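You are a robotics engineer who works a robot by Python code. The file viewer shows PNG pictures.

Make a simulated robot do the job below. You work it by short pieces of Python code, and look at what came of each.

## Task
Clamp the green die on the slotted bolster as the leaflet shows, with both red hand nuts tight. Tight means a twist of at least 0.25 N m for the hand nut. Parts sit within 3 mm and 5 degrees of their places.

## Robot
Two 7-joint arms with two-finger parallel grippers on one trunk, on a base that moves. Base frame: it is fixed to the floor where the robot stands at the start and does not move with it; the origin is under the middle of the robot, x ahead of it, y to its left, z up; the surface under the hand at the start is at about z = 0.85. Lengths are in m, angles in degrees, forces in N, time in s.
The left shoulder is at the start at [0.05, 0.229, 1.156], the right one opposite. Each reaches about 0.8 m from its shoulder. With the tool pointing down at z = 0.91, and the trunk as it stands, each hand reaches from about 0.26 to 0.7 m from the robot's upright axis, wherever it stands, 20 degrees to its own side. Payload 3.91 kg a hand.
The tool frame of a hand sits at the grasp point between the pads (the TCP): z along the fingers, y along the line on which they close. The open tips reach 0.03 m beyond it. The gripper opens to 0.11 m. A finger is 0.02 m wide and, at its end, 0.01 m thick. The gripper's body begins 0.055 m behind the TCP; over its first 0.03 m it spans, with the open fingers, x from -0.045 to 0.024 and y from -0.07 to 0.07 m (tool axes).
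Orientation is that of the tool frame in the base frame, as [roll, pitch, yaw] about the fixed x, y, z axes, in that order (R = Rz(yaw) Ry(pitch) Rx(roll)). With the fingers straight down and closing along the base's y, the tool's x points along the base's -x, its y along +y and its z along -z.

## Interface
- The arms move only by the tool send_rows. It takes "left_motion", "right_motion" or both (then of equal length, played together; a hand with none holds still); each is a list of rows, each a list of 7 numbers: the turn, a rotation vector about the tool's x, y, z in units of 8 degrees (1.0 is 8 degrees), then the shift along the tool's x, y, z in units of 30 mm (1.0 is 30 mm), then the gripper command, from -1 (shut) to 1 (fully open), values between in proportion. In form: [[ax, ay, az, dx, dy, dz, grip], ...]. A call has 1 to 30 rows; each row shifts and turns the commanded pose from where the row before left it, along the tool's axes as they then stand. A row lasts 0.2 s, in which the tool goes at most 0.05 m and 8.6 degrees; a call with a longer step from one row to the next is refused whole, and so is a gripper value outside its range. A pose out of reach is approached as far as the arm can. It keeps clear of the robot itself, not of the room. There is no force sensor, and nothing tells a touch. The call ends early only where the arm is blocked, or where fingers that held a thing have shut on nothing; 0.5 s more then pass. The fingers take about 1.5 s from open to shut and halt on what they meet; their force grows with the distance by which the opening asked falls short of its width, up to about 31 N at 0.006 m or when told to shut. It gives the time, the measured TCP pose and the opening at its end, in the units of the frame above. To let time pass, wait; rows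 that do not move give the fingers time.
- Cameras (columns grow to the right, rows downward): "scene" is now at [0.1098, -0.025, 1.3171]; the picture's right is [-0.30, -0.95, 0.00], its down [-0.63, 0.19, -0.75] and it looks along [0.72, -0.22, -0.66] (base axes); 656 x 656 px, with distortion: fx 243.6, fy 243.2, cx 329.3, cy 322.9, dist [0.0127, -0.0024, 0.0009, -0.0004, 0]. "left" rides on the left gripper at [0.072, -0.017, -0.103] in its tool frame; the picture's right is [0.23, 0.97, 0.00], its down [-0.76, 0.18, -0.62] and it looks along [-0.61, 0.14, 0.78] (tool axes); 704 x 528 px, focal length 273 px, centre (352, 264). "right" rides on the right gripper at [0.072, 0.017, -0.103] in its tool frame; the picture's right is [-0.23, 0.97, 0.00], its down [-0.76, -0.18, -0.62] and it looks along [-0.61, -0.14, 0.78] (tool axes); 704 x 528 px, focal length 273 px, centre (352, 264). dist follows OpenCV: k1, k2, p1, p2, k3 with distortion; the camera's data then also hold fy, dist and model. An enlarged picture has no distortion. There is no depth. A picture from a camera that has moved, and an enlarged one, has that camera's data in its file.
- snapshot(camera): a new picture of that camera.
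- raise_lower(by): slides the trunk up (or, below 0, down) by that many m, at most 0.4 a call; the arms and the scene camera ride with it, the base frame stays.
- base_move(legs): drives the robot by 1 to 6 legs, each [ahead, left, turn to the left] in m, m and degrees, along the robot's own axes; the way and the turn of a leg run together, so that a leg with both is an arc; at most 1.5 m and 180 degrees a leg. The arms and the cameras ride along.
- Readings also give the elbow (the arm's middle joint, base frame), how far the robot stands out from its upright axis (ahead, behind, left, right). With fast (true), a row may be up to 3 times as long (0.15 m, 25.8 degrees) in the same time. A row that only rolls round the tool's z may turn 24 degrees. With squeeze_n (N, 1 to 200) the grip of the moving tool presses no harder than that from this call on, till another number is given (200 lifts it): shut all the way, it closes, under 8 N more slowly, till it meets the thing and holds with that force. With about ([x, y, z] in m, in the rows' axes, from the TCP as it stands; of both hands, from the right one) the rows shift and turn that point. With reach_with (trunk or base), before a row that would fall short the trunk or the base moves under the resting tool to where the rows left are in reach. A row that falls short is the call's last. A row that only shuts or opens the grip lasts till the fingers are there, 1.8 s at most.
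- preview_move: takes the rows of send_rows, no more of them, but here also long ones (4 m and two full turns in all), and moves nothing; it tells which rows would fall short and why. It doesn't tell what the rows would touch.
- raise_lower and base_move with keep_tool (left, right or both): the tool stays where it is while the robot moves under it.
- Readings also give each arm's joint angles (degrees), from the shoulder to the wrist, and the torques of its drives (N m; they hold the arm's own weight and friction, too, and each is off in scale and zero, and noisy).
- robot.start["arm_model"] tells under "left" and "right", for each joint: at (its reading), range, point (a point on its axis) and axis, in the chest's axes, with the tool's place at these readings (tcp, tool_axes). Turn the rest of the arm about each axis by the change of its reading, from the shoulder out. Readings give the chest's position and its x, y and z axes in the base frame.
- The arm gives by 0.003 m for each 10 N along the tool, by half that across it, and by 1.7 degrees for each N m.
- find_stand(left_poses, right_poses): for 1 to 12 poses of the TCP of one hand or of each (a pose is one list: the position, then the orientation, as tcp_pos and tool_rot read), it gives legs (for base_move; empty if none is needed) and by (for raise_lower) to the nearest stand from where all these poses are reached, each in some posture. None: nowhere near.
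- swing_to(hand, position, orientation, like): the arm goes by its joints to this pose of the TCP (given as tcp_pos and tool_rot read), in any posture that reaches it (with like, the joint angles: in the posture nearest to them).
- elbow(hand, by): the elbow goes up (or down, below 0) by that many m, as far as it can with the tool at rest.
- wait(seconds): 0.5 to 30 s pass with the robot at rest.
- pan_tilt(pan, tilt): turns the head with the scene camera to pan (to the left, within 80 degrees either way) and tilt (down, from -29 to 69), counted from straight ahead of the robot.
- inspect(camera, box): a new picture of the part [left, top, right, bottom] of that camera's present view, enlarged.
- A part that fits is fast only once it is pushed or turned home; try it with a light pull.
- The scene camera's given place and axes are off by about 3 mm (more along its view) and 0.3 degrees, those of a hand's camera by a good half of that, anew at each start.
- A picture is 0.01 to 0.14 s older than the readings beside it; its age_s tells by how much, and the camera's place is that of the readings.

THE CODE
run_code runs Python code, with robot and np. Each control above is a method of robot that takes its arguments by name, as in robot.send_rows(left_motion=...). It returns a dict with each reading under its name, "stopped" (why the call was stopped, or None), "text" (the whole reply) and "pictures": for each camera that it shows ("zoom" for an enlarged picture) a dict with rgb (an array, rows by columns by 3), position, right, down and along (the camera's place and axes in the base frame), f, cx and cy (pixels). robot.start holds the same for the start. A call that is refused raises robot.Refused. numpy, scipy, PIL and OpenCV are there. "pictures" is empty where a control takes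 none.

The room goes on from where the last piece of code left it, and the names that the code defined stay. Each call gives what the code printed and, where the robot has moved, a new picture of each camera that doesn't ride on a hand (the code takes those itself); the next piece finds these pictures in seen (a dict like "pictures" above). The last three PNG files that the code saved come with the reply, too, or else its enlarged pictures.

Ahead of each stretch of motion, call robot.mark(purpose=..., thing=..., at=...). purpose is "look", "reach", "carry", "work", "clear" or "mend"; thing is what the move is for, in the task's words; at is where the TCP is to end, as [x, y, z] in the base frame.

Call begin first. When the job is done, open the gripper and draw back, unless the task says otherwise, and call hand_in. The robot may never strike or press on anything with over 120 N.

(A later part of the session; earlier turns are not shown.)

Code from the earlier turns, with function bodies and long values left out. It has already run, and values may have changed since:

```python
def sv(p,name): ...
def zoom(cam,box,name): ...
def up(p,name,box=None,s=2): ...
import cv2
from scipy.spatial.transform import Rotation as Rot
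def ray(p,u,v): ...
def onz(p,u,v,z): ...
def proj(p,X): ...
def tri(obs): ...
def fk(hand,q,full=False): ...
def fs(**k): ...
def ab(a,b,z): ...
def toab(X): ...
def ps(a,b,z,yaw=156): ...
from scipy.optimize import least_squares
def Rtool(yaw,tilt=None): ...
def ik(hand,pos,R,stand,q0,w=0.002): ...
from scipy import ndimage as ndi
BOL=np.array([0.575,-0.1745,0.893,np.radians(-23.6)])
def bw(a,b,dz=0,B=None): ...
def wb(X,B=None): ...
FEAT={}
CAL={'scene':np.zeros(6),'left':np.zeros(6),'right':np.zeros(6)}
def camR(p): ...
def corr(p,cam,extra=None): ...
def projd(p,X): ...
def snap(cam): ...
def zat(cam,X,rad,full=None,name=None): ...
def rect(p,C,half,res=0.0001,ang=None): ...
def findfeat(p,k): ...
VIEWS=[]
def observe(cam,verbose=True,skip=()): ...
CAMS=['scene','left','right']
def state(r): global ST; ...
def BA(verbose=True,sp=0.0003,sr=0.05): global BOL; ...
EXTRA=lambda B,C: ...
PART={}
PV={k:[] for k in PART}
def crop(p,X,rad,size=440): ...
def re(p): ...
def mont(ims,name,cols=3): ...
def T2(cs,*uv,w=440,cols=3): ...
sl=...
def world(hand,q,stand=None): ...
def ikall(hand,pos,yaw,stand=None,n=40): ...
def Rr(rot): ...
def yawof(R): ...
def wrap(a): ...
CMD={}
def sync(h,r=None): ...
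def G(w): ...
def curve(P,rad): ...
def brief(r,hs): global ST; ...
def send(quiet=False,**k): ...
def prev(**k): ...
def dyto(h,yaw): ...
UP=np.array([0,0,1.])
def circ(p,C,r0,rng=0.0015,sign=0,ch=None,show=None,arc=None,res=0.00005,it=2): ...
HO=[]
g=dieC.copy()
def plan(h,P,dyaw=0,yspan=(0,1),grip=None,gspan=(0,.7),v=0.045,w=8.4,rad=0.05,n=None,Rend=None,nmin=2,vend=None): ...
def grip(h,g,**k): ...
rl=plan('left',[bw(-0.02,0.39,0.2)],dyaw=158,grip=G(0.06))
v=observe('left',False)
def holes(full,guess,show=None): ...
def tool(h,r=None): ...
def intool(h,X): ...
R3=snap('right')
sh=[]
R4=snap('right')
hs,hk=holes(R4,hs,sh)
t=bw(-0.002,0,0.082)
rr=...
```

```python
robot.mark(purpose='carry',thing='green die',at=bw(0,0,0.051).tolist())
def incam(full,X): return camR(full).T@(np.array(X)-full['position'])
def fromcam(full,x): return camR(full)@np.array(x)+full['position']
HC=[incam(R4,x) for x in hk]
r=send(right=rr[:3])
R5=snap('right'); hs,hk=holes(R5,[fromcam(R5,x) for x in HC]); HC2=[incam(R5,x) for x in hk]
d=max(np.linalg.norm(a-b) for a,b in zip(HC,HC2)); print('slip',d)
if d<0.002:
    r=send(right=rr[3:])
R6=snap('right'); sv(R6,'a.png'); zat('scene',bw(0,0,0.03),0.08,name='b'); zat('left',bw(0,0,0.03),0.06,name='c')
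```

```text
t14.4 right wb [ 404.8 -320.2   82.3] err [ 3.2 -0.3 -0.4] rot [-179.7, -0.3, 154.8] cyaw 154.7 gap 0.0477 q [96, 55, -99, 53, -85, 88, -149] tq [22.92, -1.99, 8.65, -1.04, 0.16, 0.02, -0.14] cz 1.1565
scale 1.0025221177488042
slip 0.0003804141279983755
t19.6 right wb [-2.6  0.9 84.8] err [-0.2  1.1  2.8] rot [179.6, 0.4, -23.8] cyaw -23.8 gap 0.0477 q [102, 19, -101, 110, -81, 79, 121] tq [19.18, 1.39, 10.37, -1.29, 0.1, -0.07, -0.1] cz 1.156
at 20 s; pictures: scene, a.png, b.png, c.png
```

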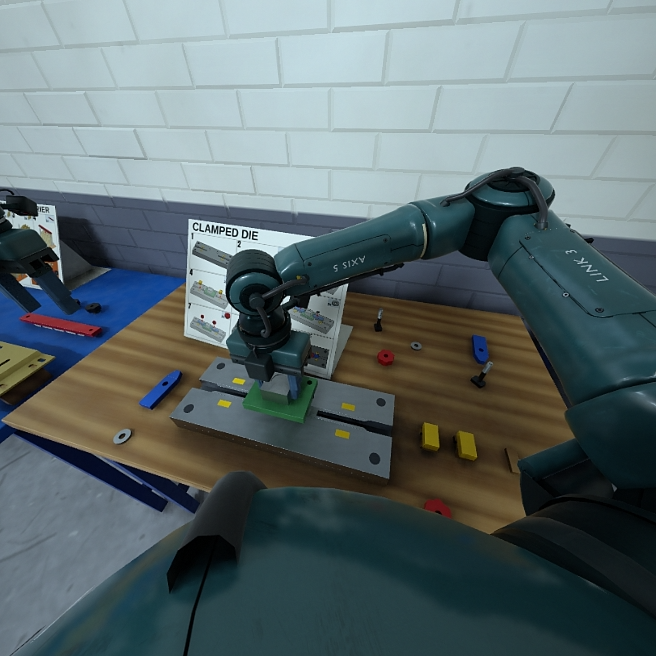

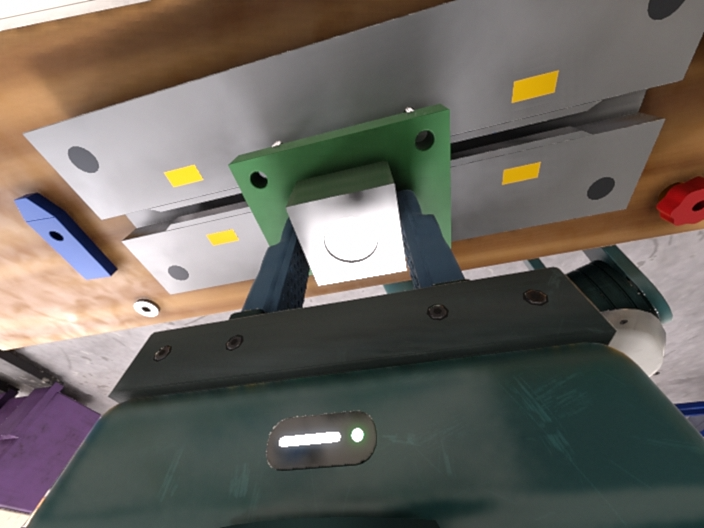

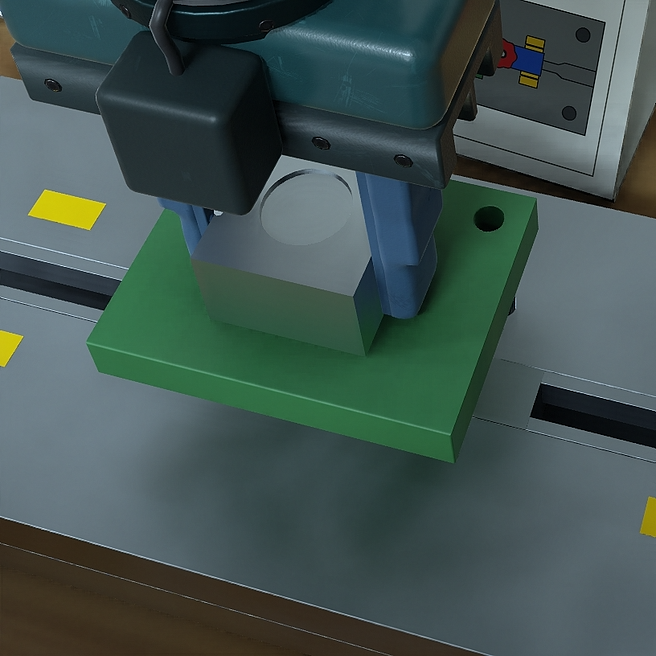

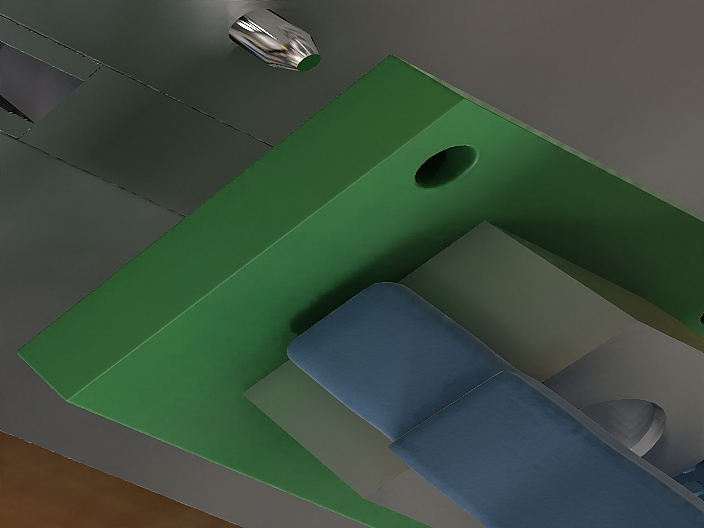

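```python
ADJ={c:None for c in CAMS}
def corr(p,cam,extra=None):
    if 'raw' in p: p=p['raw']
    c=CAL[cam]; R=camR(p); q=dict(p); n=np.zeros(6)
    for v in VIEWS[::-1]:
        if v['cam']==cam and 'n' in v and np.abs(v['pos']-p['position']).max()<1e-6: n=v['n']; break
    q['position']=np.array(p['position'])+R@c[:3]+n[:3]
    R2=R@Rot.from_rotvec(c[3:]+n[3:]).as_matrix(); q['right'],q['down'],q['along']=R2.T; q['raw']=p; q['cam']=cam; return q
def fitview(v,sp=0.0006,sr=0.06):
    c=CAL[v['cam']]
    while v['obs']:
        ks=list(v['obs']); W=np.array([bw(*FEAT[k]) for k in ks]); O=np.array([v['obs'][k] for k in ks])
        def f(n,sp,sr):
            pos=v['pos']+v['R']@c[:3]+n[:3]; R=v['R']@Rot.from_rotvec(c[3:]+n[3:]).as_matrix(); X=(W-pos)@R
            return np.r_[((X[:,:2]/X[:,2:]-O)*X[:,2:]).ravel()/0.00007,n[:3]/sp,n[3:]/np.radians(sr)]
        s=least_squares(f,np.zeros(6),x_scale=1e-3,args=(0.003,0.3),loss='soft_l1'); e=np.linalg.norm(s.fun[:2*len(ks)].reshape(-1,2),axis=1)*0.07
        if e.max()>0.15: print('drop',v['cam'],ks[e.argmax()],e.max().round(2)); v['obs'].pop(ks[e.argmax()]); continue
        v['n']=least_squares(f,np.zeros(6),x_scale=1e-3,args=(sp,sr)).x; return True
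    return False
def loc(cam,verbose=True):
    v=observe(cam,False)
    if fitview(v):
        VIEWS.append(v)
        if verbose: print('loc',cam,len(v['obs']),(v['n'][:3]*1000).round(2),np.degrees(v['n'][3:]).round(2))
    else: print('loc',cam,'none')
    return corr(v['full'],cam)
F={c:loc(c) for c in CAMS}; BA(sp=0.0005); F={c:re(F[c]) for c in CAMS}
R6=F['right']; sh=[]; hs,hk=holes(R6,[fromcam(R6,x) for x in HC],sh); print([wb(x)*1000 for x in hk],[intool('right',x) for x in hk])
for c,i in (('scene',0),('left',1)):
    p=zat(c,hk[i],0.012,F[c]); C,rr_,n=circ(p,hk[i],0.0046,0.002,1,show=sh); print(c,wb(C)*1000,rr_,n)
mont(sh,'a',4)
```

```text
loc scene 8 [-0.25 -0.08 -0.06] [0.01 0.   0.  ]
loc left 4 [-2.2  -0.08 -0.7 ] [-0.09 -0.04  0.01]
loc right 7 [-1.77  0.17 -1.56] [-0.05  0.05 -0.04]
BOL [ 0.5778 -0.1767  0.8895] -23.789 sd [0.24 0.22 1.5  0.9 ] rms mm 0.024
scene [2.79 1.39 0.62] [-0.221 -0.136  0.087] sd [0.5  1.19 1.05]
left [ 0.33 -1.66 -3.45] [-0.138 -0.076 -0.057] sd [0.34 0.97 1.2 ]
right [-0.18 -0.05 -1.9 ] [-0.073  0.051  0.024] sd [0.34 0.97 1.21]
noise rms 0.42 0.036 last [-0.15 -0.06 -0.81]
scale 0.9992838599040502
[array([ 27.1613, -41.3032,  50.8014]), array([26.9786, 44.6934, 50.057 ])] [array([0.0307, 0.0415, 0.034 ]), array([ 0.0305, -0.0445,  0.0342])]
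scene [ 26.8671 -41.5765  50.8014] 0.004660362678779547 113
left [27.051  44.4493 50.057 ] 0.004751238088281193 89
at 20 s; pictures: a.png
```

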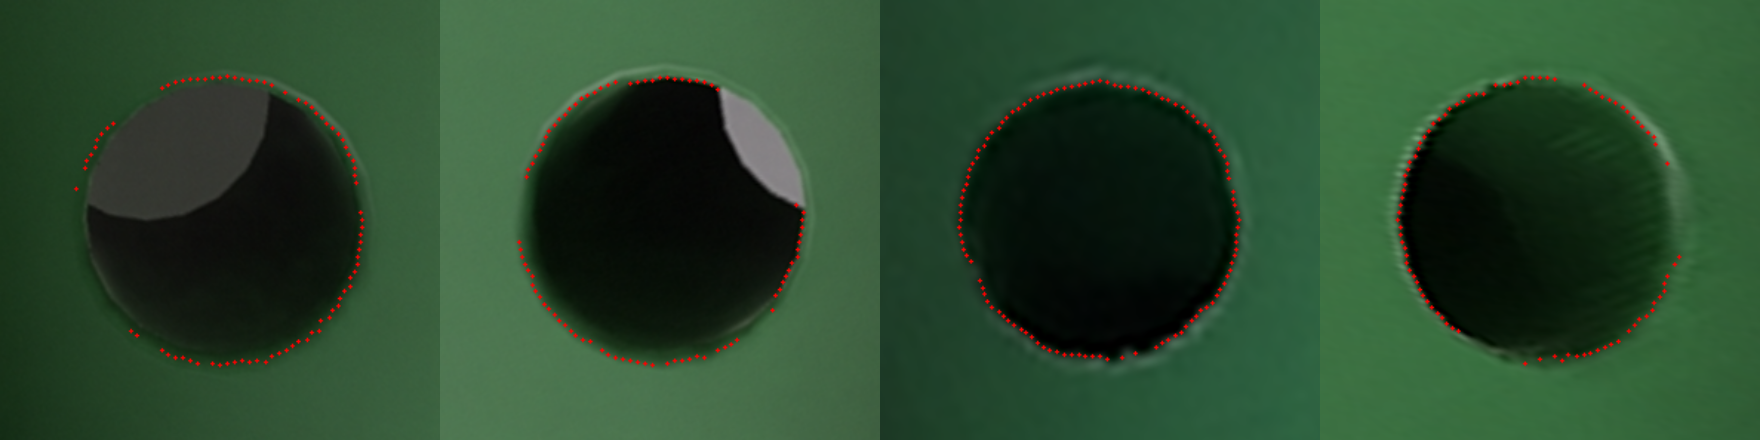

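```python
def dv(a,b,z): return bw(a,b,z)-bw(0,0,0)
p0=CMD['right']['p']
r=send(right=plan('right',[p0+dv(0.002,-0.0016,-0.016)],v=0.01))
F['right']=R6=loc('right'); hs,hk=holes(R6,[fromcam(R6,x) for x in HC]); print([wb(x)*1000 for x in hk]); sv(R6,'a.png')
```

```text
t21.3 right wb [-1.2 -2.9 67.7] err [-0.7 -0.5  1.7] rot [179.9, 0.0, -23.8] cyaw -23.8 gap 0.0477 q [101, 20, -103, 111, -84, 78, 121] tq [18.61, 1.12, 10.25, -0.97, 0.05, -0.09, -0.14] cz 1.1559
loc right 7 [-0.6  -0.08  1.07] [-0.01 -0.01 -0.02]
scale 0.9963764500249576
[array([ 29.5512, -45.2689,  33.4922]), array([29.3342, 40.729 , 32.9353])]
at 21 s; pictures: scene, a.png
```

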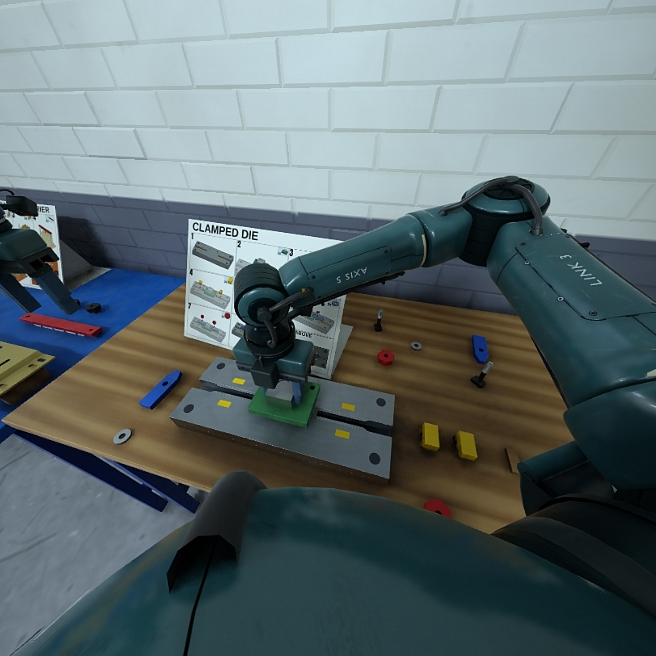

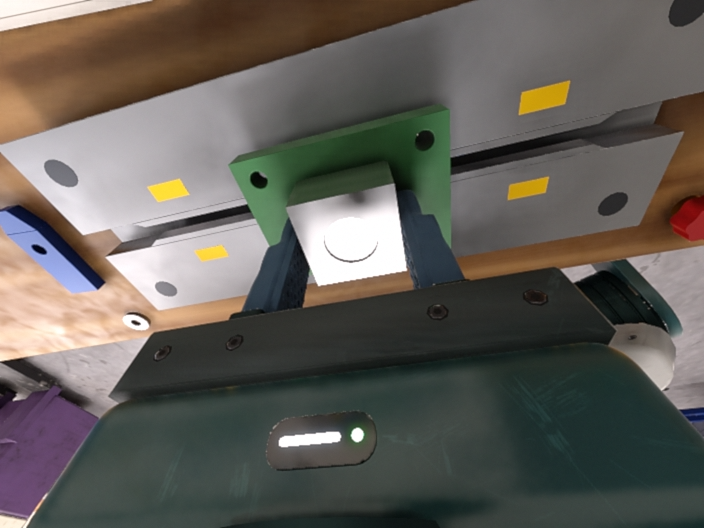

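```python
p0=CMD['right']['p']
r=send(right=plan('right',[p0+dv(-0.0004,0.0022,-0.0015)],v=0.01))
F['right']=R6=loc('right'); hs,hk=holes(R6,[fromcam(R6,x) for x in HC]); print([wb(x)*1000 for x in hk])
e=(wb(hk[0])+wb(hk[1]))/2-[0.029,0,0.016]; print(e)
if np.linalg.norm(e[:2])<0.0012:
    p0=CMD['right']['p']
    r=send(right=plan('right',[p0+dv(-e[0]*.7,-e[1]*.7,-0.003),p0+dv(-e[0]*.7,-e[1]*.7,-e[2]-0.0005)],v=0.004,rad=0.001))
    F['right']=R6=loc('right'); hs,hk=holes(R6,[fromcam(R6,x) for x in HC]); print([wb(x)*1000 for x in hk])
sv(R6,'a.png'); zat('scene',bw(0,0,0.01),0.08,name='b'); zat('left',bw(0,0.02,0.01),0.06,name='c')
```

```text
t22.2 right wb [-1.3  0.6 63.1] err [ 0.   0.5 -1.4] rot [179.9, 0.0, -23.8] cyaw -23.8 gap 0.0477 q [100, 19, -103, 110, -84, 78, 121] tq [19.25, 1.1, 10.47, -0.79, 0.1, 0.01, -0.07] cz 1.1559
loc right 7 [-0.23 -0.64 -0.04] [0.01 0.03 0.03]
scale 0.9976747960041777
[array([ 29.8646, -42.8776,  30.2084]), array([29.6678, 43.1202, 29.6287])]
[0.0008 0.0001 0.0139]
t23.4 right wb [-1.2 -0.7 51. ] err [ 0.2 -0.8  0.9] rot [179.8, 0.1, -23.8] cyaw -23.8 gap 0.0477 q [99, 19, -104, 110, -86, 77, 122] tq [18.77, 1.27, 10.28, -1.4, -0.02, 0.18, -0.16] cz 1.1559
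loc right 7 [ 0.15 -0.33  0.27] [-0.05  0.01  0.01]
scale 0.9971418030432233
[array([ 29.7409, -43.4285,  17.2911]), array([29.5582, 42.5692, 16.6925])]
at 23 s; pictures: scene, a.png, b.png, c.png
```

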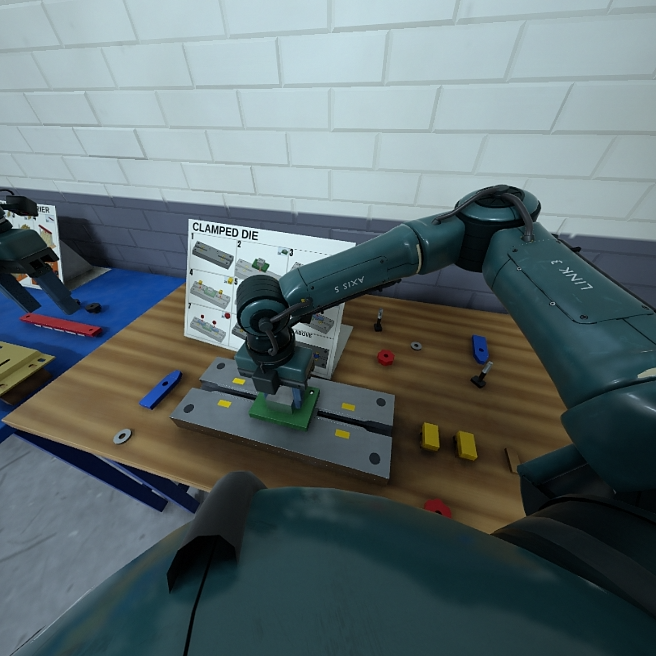

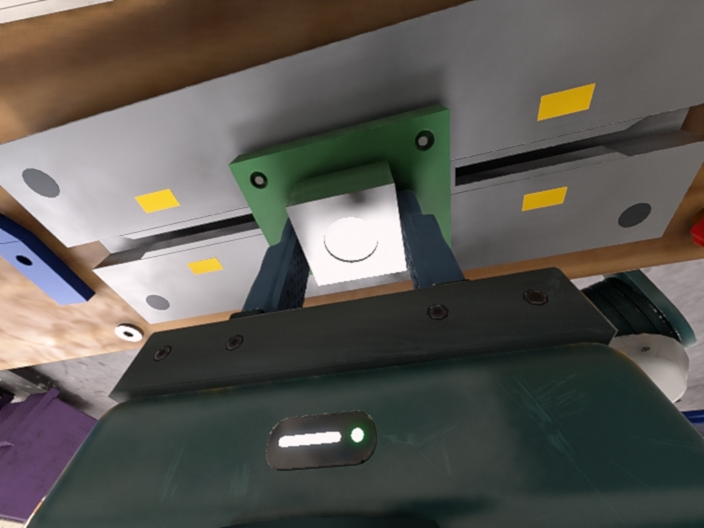

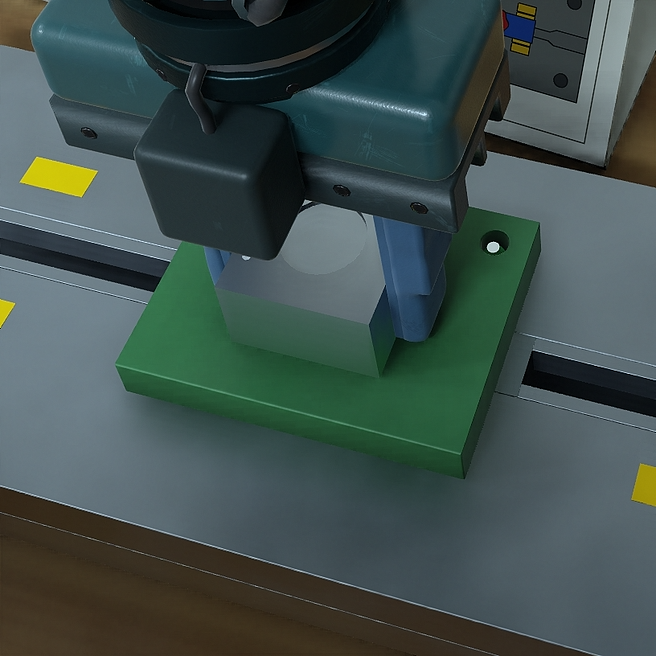

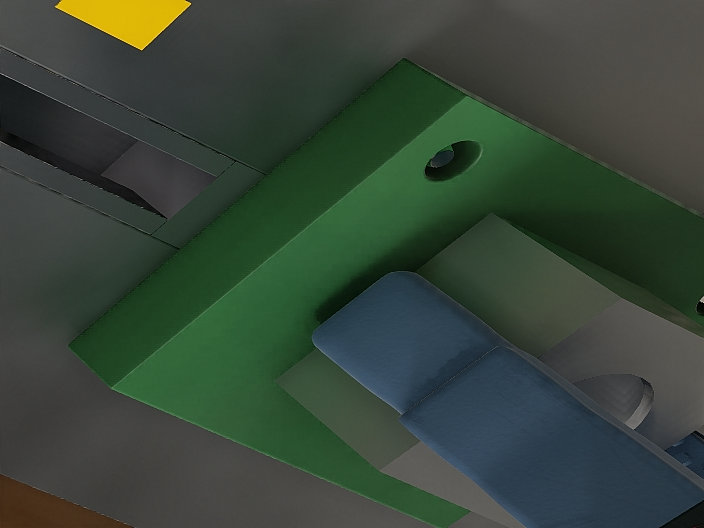

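```python
p0=CMD['right']['p']
r=send(right=plan('right',[p0+dv(-0.0002,0.0002,-0.0018)],v=0.004))
R6=loc('right'); hs,hk=holes(R6,[fromcam(R6,x) for x in HC]); print([wb(x)*1000 for x in hk])
robot.mark(purpose='clear',thing='green die',at=CMD['right']['p'].tolist())
r=grip('right',G(0.062))
R6=loc('right'); hs,hk=holes(R6,[bw(.029,-.043,.016),bw(.029,.043,.016)]); print([wb(x)*1000 for x in hs],[wb(x)*1000 for x in hk])
BA(sp=0.0005)
ZT=BOL[2]-0.040
def grid(im,res,step=0.005):
    im=im.copy(); h,w=im.shape[:2]; k=step/res; o=im.copy()
    for i in range(-int(w/2/k),int(w/2/k)+1): cv2.line(o,(int(round(w//2+i*k)),0),(int(round(w//2+i*k)),h),(0,255,255) if i else (255,0,0),1)
    for i in range(-int(h/2/k),int(h/2/k)+1): cv2.line(o,(0,int(round(h//2+i*k))),(w,int(round(h//2+i*k))),(0,255,255) if i else (255,0,0),1)
    return cv2.addWeighted(im,.7,o,.3,0)
def gam(im,g=0.6): return (255*(im/255.)**g).astype(np.uint8)
ims=[]
for k in ('boltA','boltB'):
    obs=[]
    for p in PV[k]:
        p=re(p); X=PART[k+'top']+[-0.002,0,0.0015]
        C,rr_,n=circ(p,X,0.0041,0.0012); uv=proj(p,C); obs.append((p,*uv)); print(wb(C),rr_,n)
    X,e=tri(obs); print(k,wb(X),e); PART[k+'T']=X
    for p in PV[k]: ims.append(gam(rect(re(p),[X[0],X[1],ZT+0.008],0.022)[0]))
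mont(ims,'a')
```

```text
t23.8 right wb [-1.7 -1.7 49.8] err [-0.6 -1.8  1.5] rot [-180.0, -0.1, -23.9] cyaw -23.8 gap 0.0477 q [99, 19, -104, 110, -86, 76, 122] tq [19.03, 0.44, 9.93, -0.64, 0.14, -0.05, -0.12] cz 1.156
loc right 7 [-0.02  0.36 -0.35] [-0.06 -0.   -0.03]
scale 0.9969505490717359
[array([ 29.5718, -43.4525,  16.5536]), array([29.4778, 42.5464, 16.124 ])]
t25.1 right wb [-1.  -0.1 48.3] err [ 0.7 -0.7  0. ] rot [-180.0, -0.1, -23.8] cyaw -23.8 gap 0.062 q [99, 19, -104, 110, -86, 76, 122] tq [13.31, -0.35, 5.88, -0.71, 0.07, -0.07, -0.1] cz 1.1556
loc right 7 [-0.26 -0.01 -0.21] [ 0.06 -0.02  0.04]
scale 0.998711019823141
[array([ 29.5193, -43.3997,  16.    ]), array([29.3769, 42.7112, 16.    ])] [array([ 29.5734, -43.3662,  16.1778]), array([29.4311, 42.6337, 16.1778])]
BOL [ 0.5778 -0.1766  0.8895] -23.782 sd [0.18 0.18 1.49 0.8 ] rms mm 0.024
scene [2.77 1.39 0.69] [-0.221 -0.141  0.083] sd [0.47 1.19 1.03]
left [ 0.3  -1.68 -3.4 ] [-0.139 -0.071 -0.062] sd [0.33 0.96 1.2 ]
right [-0.07  0.   -1.91] [-0.082  0.053  0.021] sd [0.23 0.94 1.18]
noise rms 0.41 0.034 last [-0.08  0.08 -0.32]
[ 0.3072 -0.1459  0.0297] 0.003982732903456611 83
[ 0.3074 -0.1459  0.0297] 0.003997539084679154 111
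[ 0.3072 -0.146   0.0297] 0.00404846751645444 96
boltA [ 0.3073 -0.1459  0.0296] [0.0, 0.0001, 0.0001]
[ 0.1816 -0.3827  0.0299] 0.004005852691893554 117
[ 0.1814 -0.3827  0.0299] 0.003993052570790944 86
boltB [ 0.1814 -0.3827  0.0301] [0.0, 0.0]
at 25 s; pictures: scene, a.png
```

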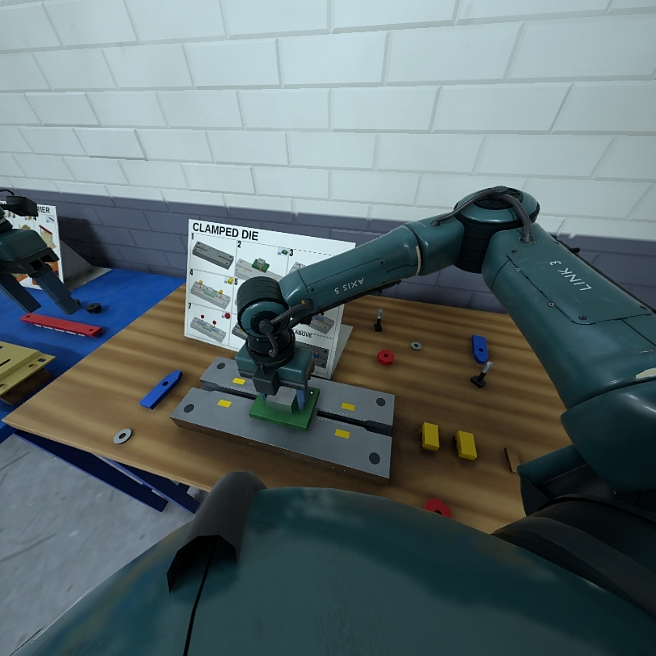

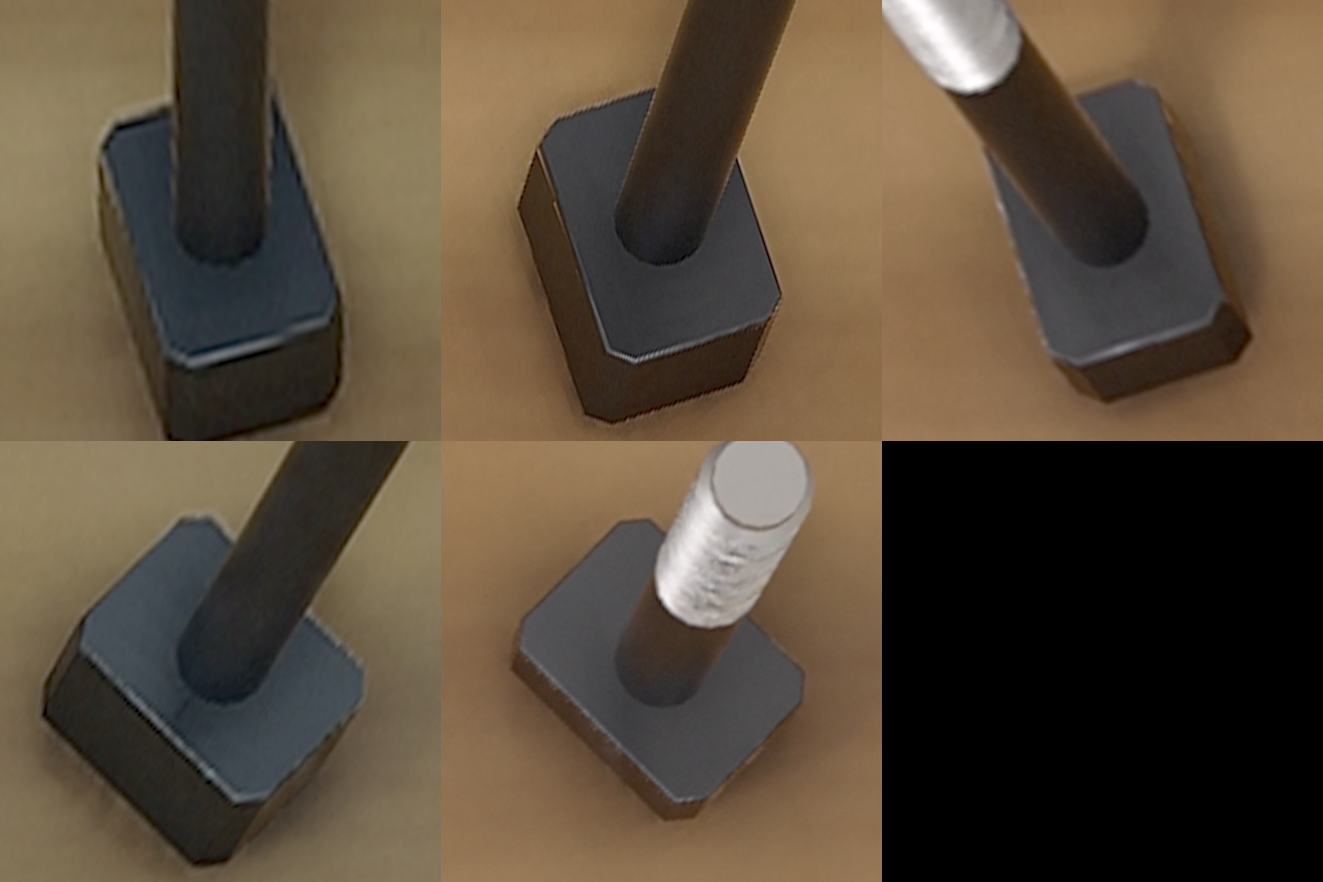

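```python
def Y(head): return head+np.degrees(BOL[3])
def polyfit(p,C,head,edges,half=0.022,res=0.0001,rng=0.0015,show=None,scale=False,g=0.6,it=3):
    """edges: list of ((u0,v0),(u1,v1)) in the part's frame (u along heading, v to its left); returns centre, heading (bolster frame), scale"""
    im,f=rect(p,C,half,res); im=gam(im,g); gi=cv2.GaussianBlur(im.astype('f4'),(0,0),1.2); ny,nx=im.shape[0]//2,im.shape[1]//2
    Q=[];N=[]
    for a,b in edges:
        a,b=np.array(a),np.array(b); L=np.linalg.norm(b-a); t=(b-a)/L
        for s in np.linspace(0,1,max(4,int(L/0.0004))): Q.append(a+(b-a)*s); N.append([t[1],-t[0]])
    Q=np.array(Q);N=np.array(N); x=np.array([0,0,np.radians(head),1.])
    def tf(x):
        c,s=np.cos(x[2]),np.sin(x[2]); M=np.array([[c,-s],[s,c]]); return Q@M.T*x[3]+x[:2],N@M.T
    for k in range(it):
        q,n=tf(x); ds=np.arange(-rng,rng,res/2); S=q[:,None]+ds[None,:,None]*n[:,None]
        pr=cv2.remap(gi,(nx-S[...,1]/res).astype('f4'),(ny-S[...,0]/res).astype('f4'),cv2.INTER_LINEAR); e=np.linalg.norm(np.gradient(pr,axis=1),axis=2)
        e=ndi.uniform_filter1d(e,3,axis=0); T=q+ds[e.argmax(1)][:,None]*n
        def r_(x):
            q,n=tf(x); return np.r_[((q-T)*n).sum(1)/0.0001,(x[3]-1)*(1 if scale else 1e5)]
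        x=least_squares(r_,x,loss='soft_l1',x_scale=[1e-3,1e-3,.05,.05]).x
        s=least_squares(r_,x,loss='cauchy',x_scale=[1e-3,1e-3,.05,.05]); x=s.x; rng=max(rng*0.55,0.0005)
    inl=(np.abs(s.fun[:-1])<1.5).mean()
    if show is not None:
        im=im.copy()
        for a,b in tf(x)[0][::2]: cv2.circle(im,(int(round(nx-b/res)),int(round(ny-a/res))),1,(255,0,0),-1)
        show.append(im)
    return np.array(C)+dv(x[0],x[1],0),np.degrees(x[2]),x[3],inl
def boxedges(L,W,c=0.003): 
    l,w=L/2,W/2; return [((-l+c,w),(l-c,w)),((-l+c,-w),(l-c,-w)),((l,-w+c),(l,w-c)),((-l,-w+c),(-l,w-c))]
HEAD=boxedges(0.026,0.0185); sh=[]
for k in ('boltA','boltB'):
    X=PART[k+'T']
    for p in PV[k]:
        C,hd,sc,inl=polyfit(re(p),[X[0],X[1],ZT+0.008],18.9 if k=='boltA' else 45.8,HEAD,show=sh,rng=0.0006); print(k,wb(C),hd,sc,inl)
mont(sh,'a')
a,b,z=wb(PART['boltAT']); p0=CMD['right']['p']
t=bw(a,b,0.075)
rr=plan('right',[p0+UP*0.06,bw(0.04,-0.22,0.105),bw(a-0.005,-0.22,0.085),t],dyaw=dyto('right',Y(-10)),yspan=(0.1,0.8),grip=G(0.036),gspan=(0.15,0.6),rad=[0.025,0.1,0.04])
print(len(rr)); prev(right=rr)
robot.mark(purpose='reach',thing='T-bolt',at=bw(a,b,0.038).tolist())
r=send(right=rr)
R7=snap('right'); sv(R7,'b.png'); zoom('scene',[310,190,460,340],'c')
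```

```text
boltA [ 0.3068 -0.146  -0.032 ] 18.255565805151104 0.9999999338190819 0.625
boltA [ 0.3073 -0.1459 -0.032 ] 18.362591475814916 0.9999997213684815 0.56875
boltA [ 0.3071 -0.1462 -0.032 ] 17.28191943694513 0.9999996862132043 0.63125
boltB [ 0.1815 -0.3828 -0.032 ] 44.98621891220444 0.9999997533408429 0.75625
boltB [ 0.1814 -0.3828 -0.032 ] 45.30890255451391 0.9999998418680915 0.6375
16
every row is in reach
t28.8 right wb [ 307.1 -145.8   74.3] err [-0.1  0.2 -0.7] rot [-180.0, 0.1, -33.8] cyaw -33.8 gap 0.0361 q [99, 44, -106, 74, -81, 83, 70] tq [15.95, -0.61, 6.05, -0.74, 0.06, -0.06, -0.14] cz 1.1559
at 29 s; pictures: scene, a.png, b.png, c.png
```

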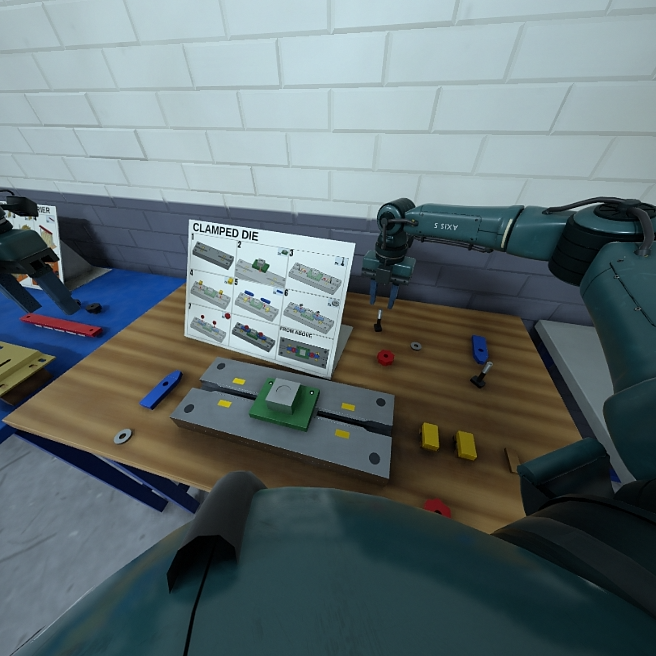

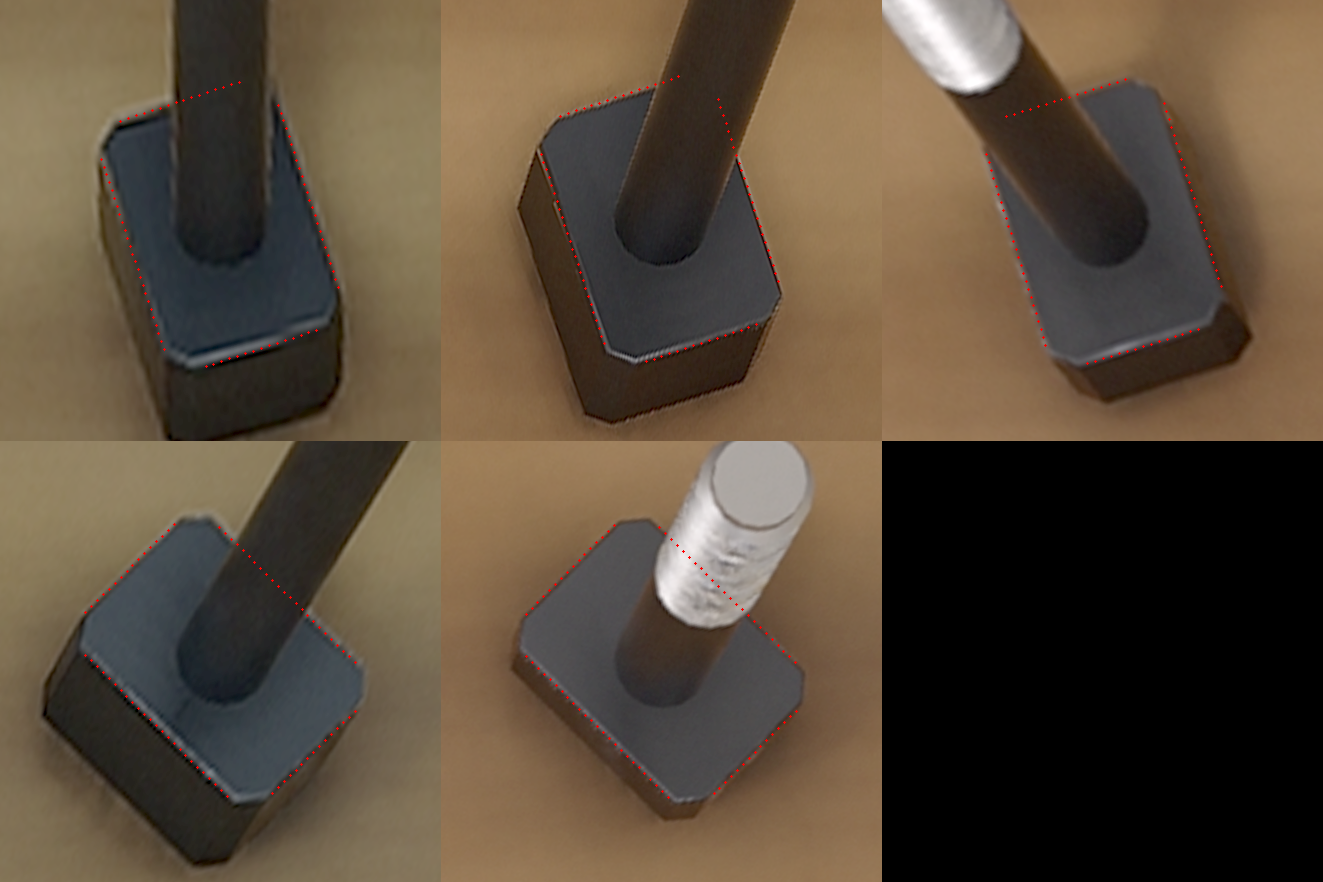

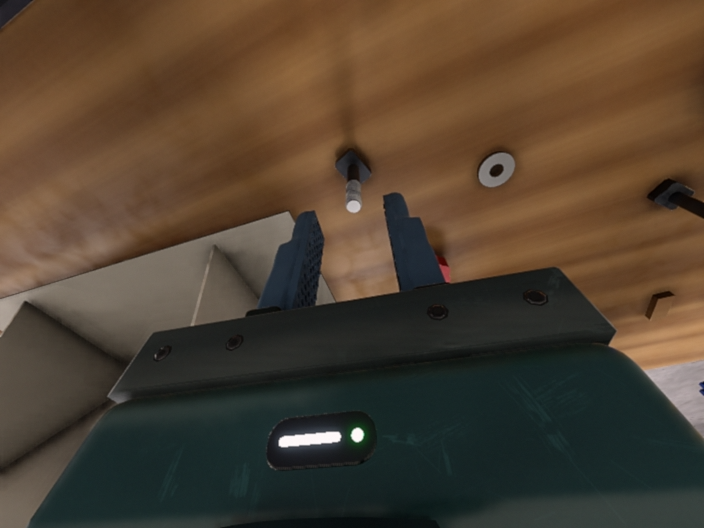

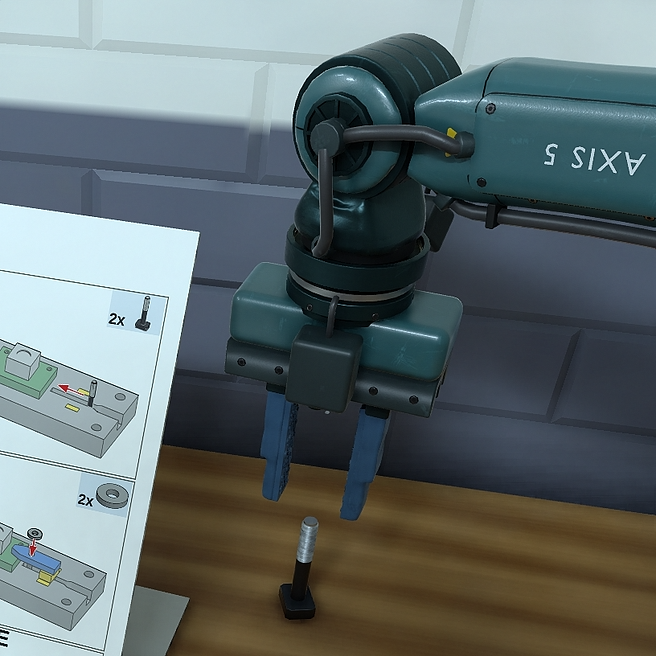

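```python
X=PART['boltAT']; p=zat('right',X,0.012,R7); C,rr_,n=circ(p,X,0.004,0.0015); print(wb(C),intool('right',C),rr_,n)
pw=zat('right',PART['washR'],0.02,R7); PV['washR'].append(pw)
t=bw(a,b,0.037)
r=send(right=plan('right',[t],grip=G(0.024),gspan=(0.3,1),v=0.015))
r=grip('right',-1)
R8=snap('right'); sh=[]
p=zat('right',X,0.012,R8); C,rr_,n=circ(p,X,0.004,0.0015,show=sh); print(wb(C),intool('right',C),rr_,n); BT=incam(R8,C)
Xh=np.array([C[0],C[1],ZT+0.008]); p=zat('right',Xh,0.02,R8); Ch,hd,sc,inl=polyfit(p,Xh,18.2,HEAD,show=sh); print(wb(Ch),intool('right',Ch),hd,inl); BH=incam(R8,Ch)
mont(sh,'a'); sv(R8,'b.png')
```

```text
[ 0.307  -0.1466  0.0296] [0.0001 0.0008 0.0447] 0.004039444190233335 120
t30.0 right wb [ 307.6 -146.1   35.3] err [ 0.3 -0.3 -1.7] rot [-180.0, 0.1, -33.8] cyaw -33.8 gap 0.0236 q [95, 44, -107, 74, -82, 79, 70] tq [15.76, -1.04, 5.86, -0.92, 0.1, -0.09, -0.13] cz 1.1559
t30.8 right wb [ 307.6 -146.1   35.4] err [ 0.3 -0.3 -1.6] rot [-180.0, 0.1, -33.8] cyaw -33.8 gap 0.0082 q [95, 44, -107, 74, -82, 79, 70] tq [15.84, -0.8, 5.87, -0.77, 0.15, -0.03, -0.12] cz 1.1559
[ 0.3054 -0.1467  0.0296] [-0.002   0.0009  0.0058] 0.004068224081221036 86
[ 0.3055 -0.1466 -0.032 ] [-0.0019  0.0008  0.0674] 17.092572449074744 0.58125
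at 31 s; pictures: scene, a.png, b.png
```

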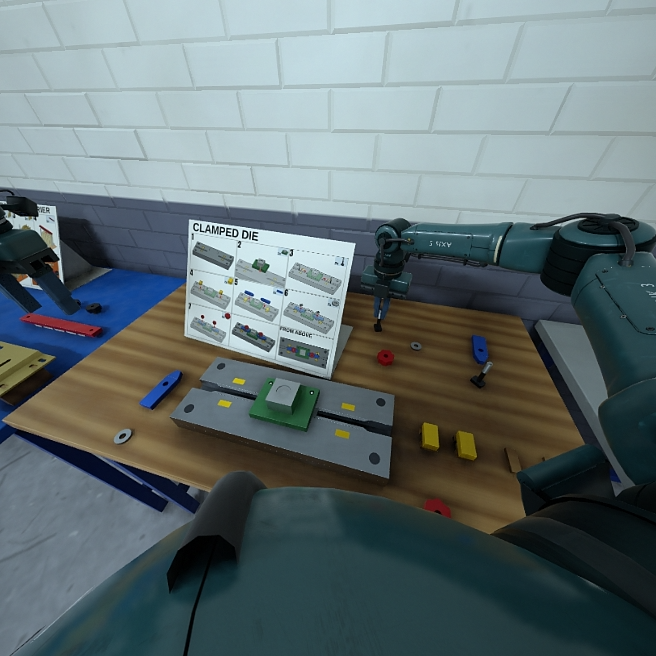

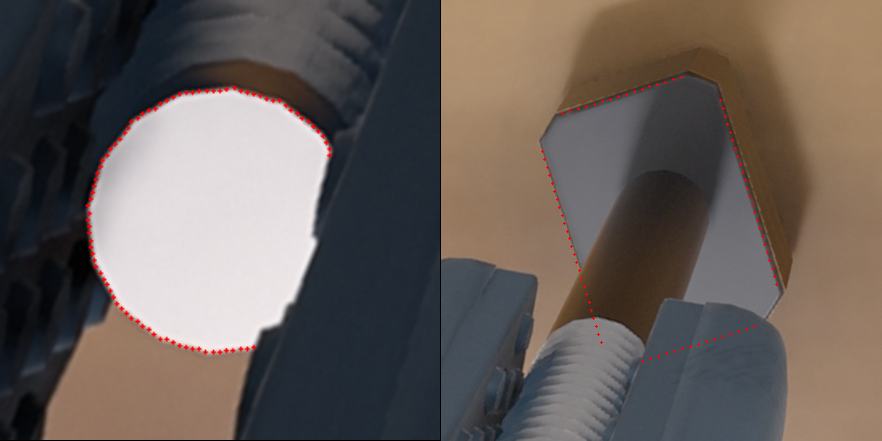

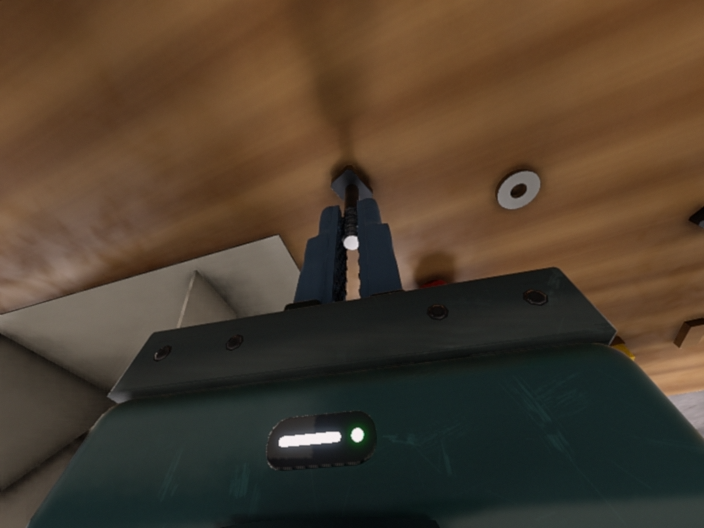

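```python
p0=CMD['right']['p']; t=bw(0.0,0.178,0.084)
rr=plan('right',[p0+UP*0.03,bw(0.30,-0.215,0.09),bw(0.0,-0.215,0.14),bw(0,0.178,0.145),t],dyaw=72,yspan=(0.25,0.9),rad=[0.015,0.04,0.13,0.05],vend=0.0005)
print(len(rr)); prev(right=rr)
robot.mark(purpose='carry',thing='T-bolt',at=bw(0,0.178,0.056).tolist())
r=send(right=rr)
def allviews(cams=CAMS): 
    return {c:loc(c) for c in cams}
def headpose(F,hd0=90,cams=CAMS):
    sh=[];X=fromcam(F['right'],BH); obs=[];hs=[]; print('pred head',wb(X)*1000,'top',wb(fromcam(F['right'],BT))*1000)
    for c in cams:
        p=zat(c,X,0.025,F[c]); C,hd,sc,inl=polyfit(p,X,hd0,HEAD,show=sh); print(c,(wb(C)*1000).round(2),round(hd,1),round(inl,2)); obs.append((p,*proj(p,C))); hs.append(hd)
        sh.append(crop(p,X,0.025)['rgb'])
    mont(sh[::2]+sh[1::2],'a',len(cams)); X,e=tri(obs); print('head',wb(X)*1000,e); return X,hs
F=allviews(); X,hs=headpose(F)
```

```text
21
every row is in reach
t35.5 right wb [ -0.2 178.6  83.9] err [ 0.1  0.6 -0.1] rot [179.9, 0.0, 38.1] cyaw 38.2 gap 0.0082 q [97, -12, -99, 60, -79, 85, 41] tq [16.34, 1.21, 5.48, -0.98, 0.15, -0.02, -0.11] cz 1.1567
loc scene 8 [ 0.1   0.07 -0.02] [-0.02  0.01 -0.01]
loc left 3 [-0.51 -0.26  0.63] [-0.03  0.04  0.05]
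loc right 3 [ 0.86 -0.18  0.25] [ 0.01  0.04 -0.02]
pred head [ -0.7373 177.2224  14.1324] top [ -0.8204 177.0247  75.7762]
scene [  1.02 178.67  14.13] 89.5 0.46
left [ -0.29 176.6   14.13] 88.6 0.64
right [ -0.31 177.24  14.13] 89.1 0.68
head [  0.1069 177.6696  15.4881] [0.0002, 0.0002, 0.0]
at 35 s; pictures: scene, a.png
```

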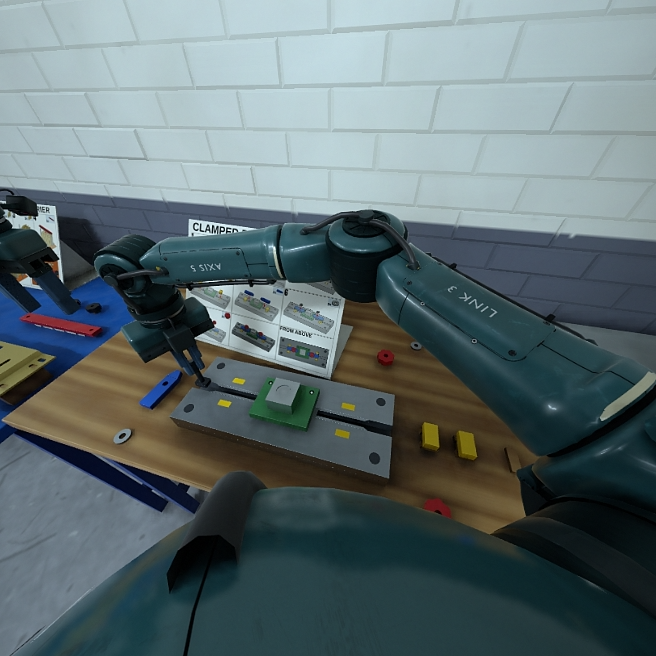

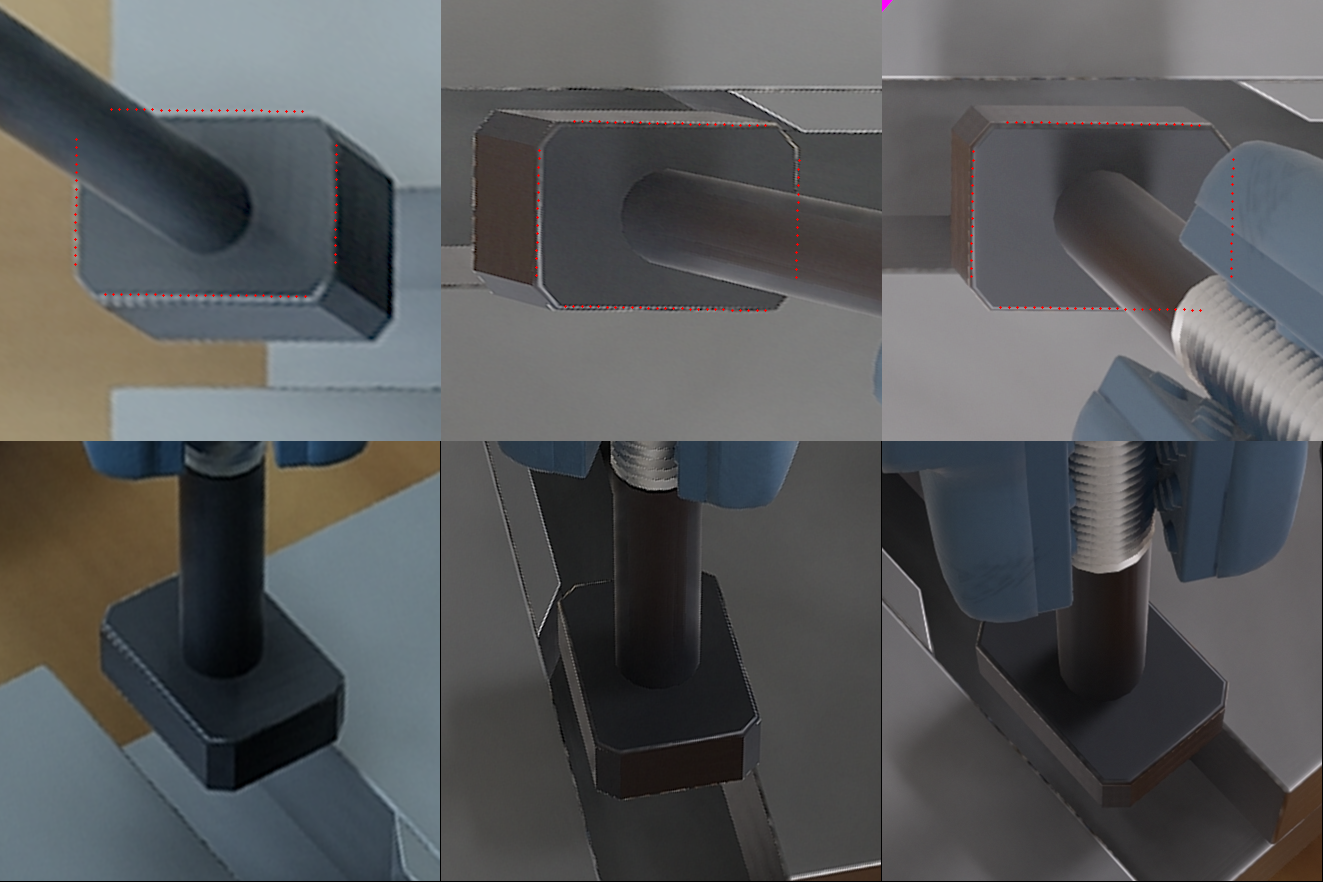

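```python
def zon(p,top,uv):
    X=onz(p,*top,0.888); o,d=ray(p,*uv); t=((X-o)[:2]@d[:2])/(d[:2]@d[:2]); return (o+d*t)[2]-0.888
print('floor',zon(sl[1],(1173-640,229),(1167-640,291)),zon(sl[0],(249,142),(250,229)),'lip',zon(sl[1],(909-640,255),(909-640,286)),zon(sl[0],(401,300),(402,342)))
BH=incam(F['right'],X)
p0=CMD['right']['p']; e=wb(X)
r=send(right=plan('right',[p0+dv(0,0,-0.0115-e[2])],dyaw=0.9,yspan=(0,0.2),v=0.006,vend=0.0005))
F=allviews(); X,hs=headpose(F)
```

```text
floor -0.020943395409376397 -0.020674420878806665 lip -0.010425754038336232 -0.009929708965226491
t36.8 right wb [  0.3 175.8  56.8] err [-0.6 -2.2 -0.2] rot [179.8, 0.0, 39.0] cyaw 39.1 gap 0.0082 q [94, -12, -100, 60, -81, 82, 40] tq [15.25, -0.03, 5.26, -1.35, 0.06, -0.15, -0.17] cz 1.1567
loc scene 8 [0.12 0.02 0.11] [-0.02  0.   -0.  ]
loc left 3 [-0.49 -0.31  0.6 ] [-0.03  0.04  0.05]
loc right 2 [-1.28 -0.52  1.26] [-0.06 -0.01  0.03]
pred head [ -0.145  176.9382 -10.5382] top [ -1.0286 176.3191  49.7508]
scene [ -0.81 176.88 -10.54] 91.0 0.48
left [ -0.37 176.59 -10.54] 90.1 0.75
right [ -1.24 176.52 -10.54] 89.8 0.52
head [ -0.8002 176.6916 -10.3094] [0.0001, 0.0005, 0.0004]
at 37 s; pictures: scene, a.png
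```

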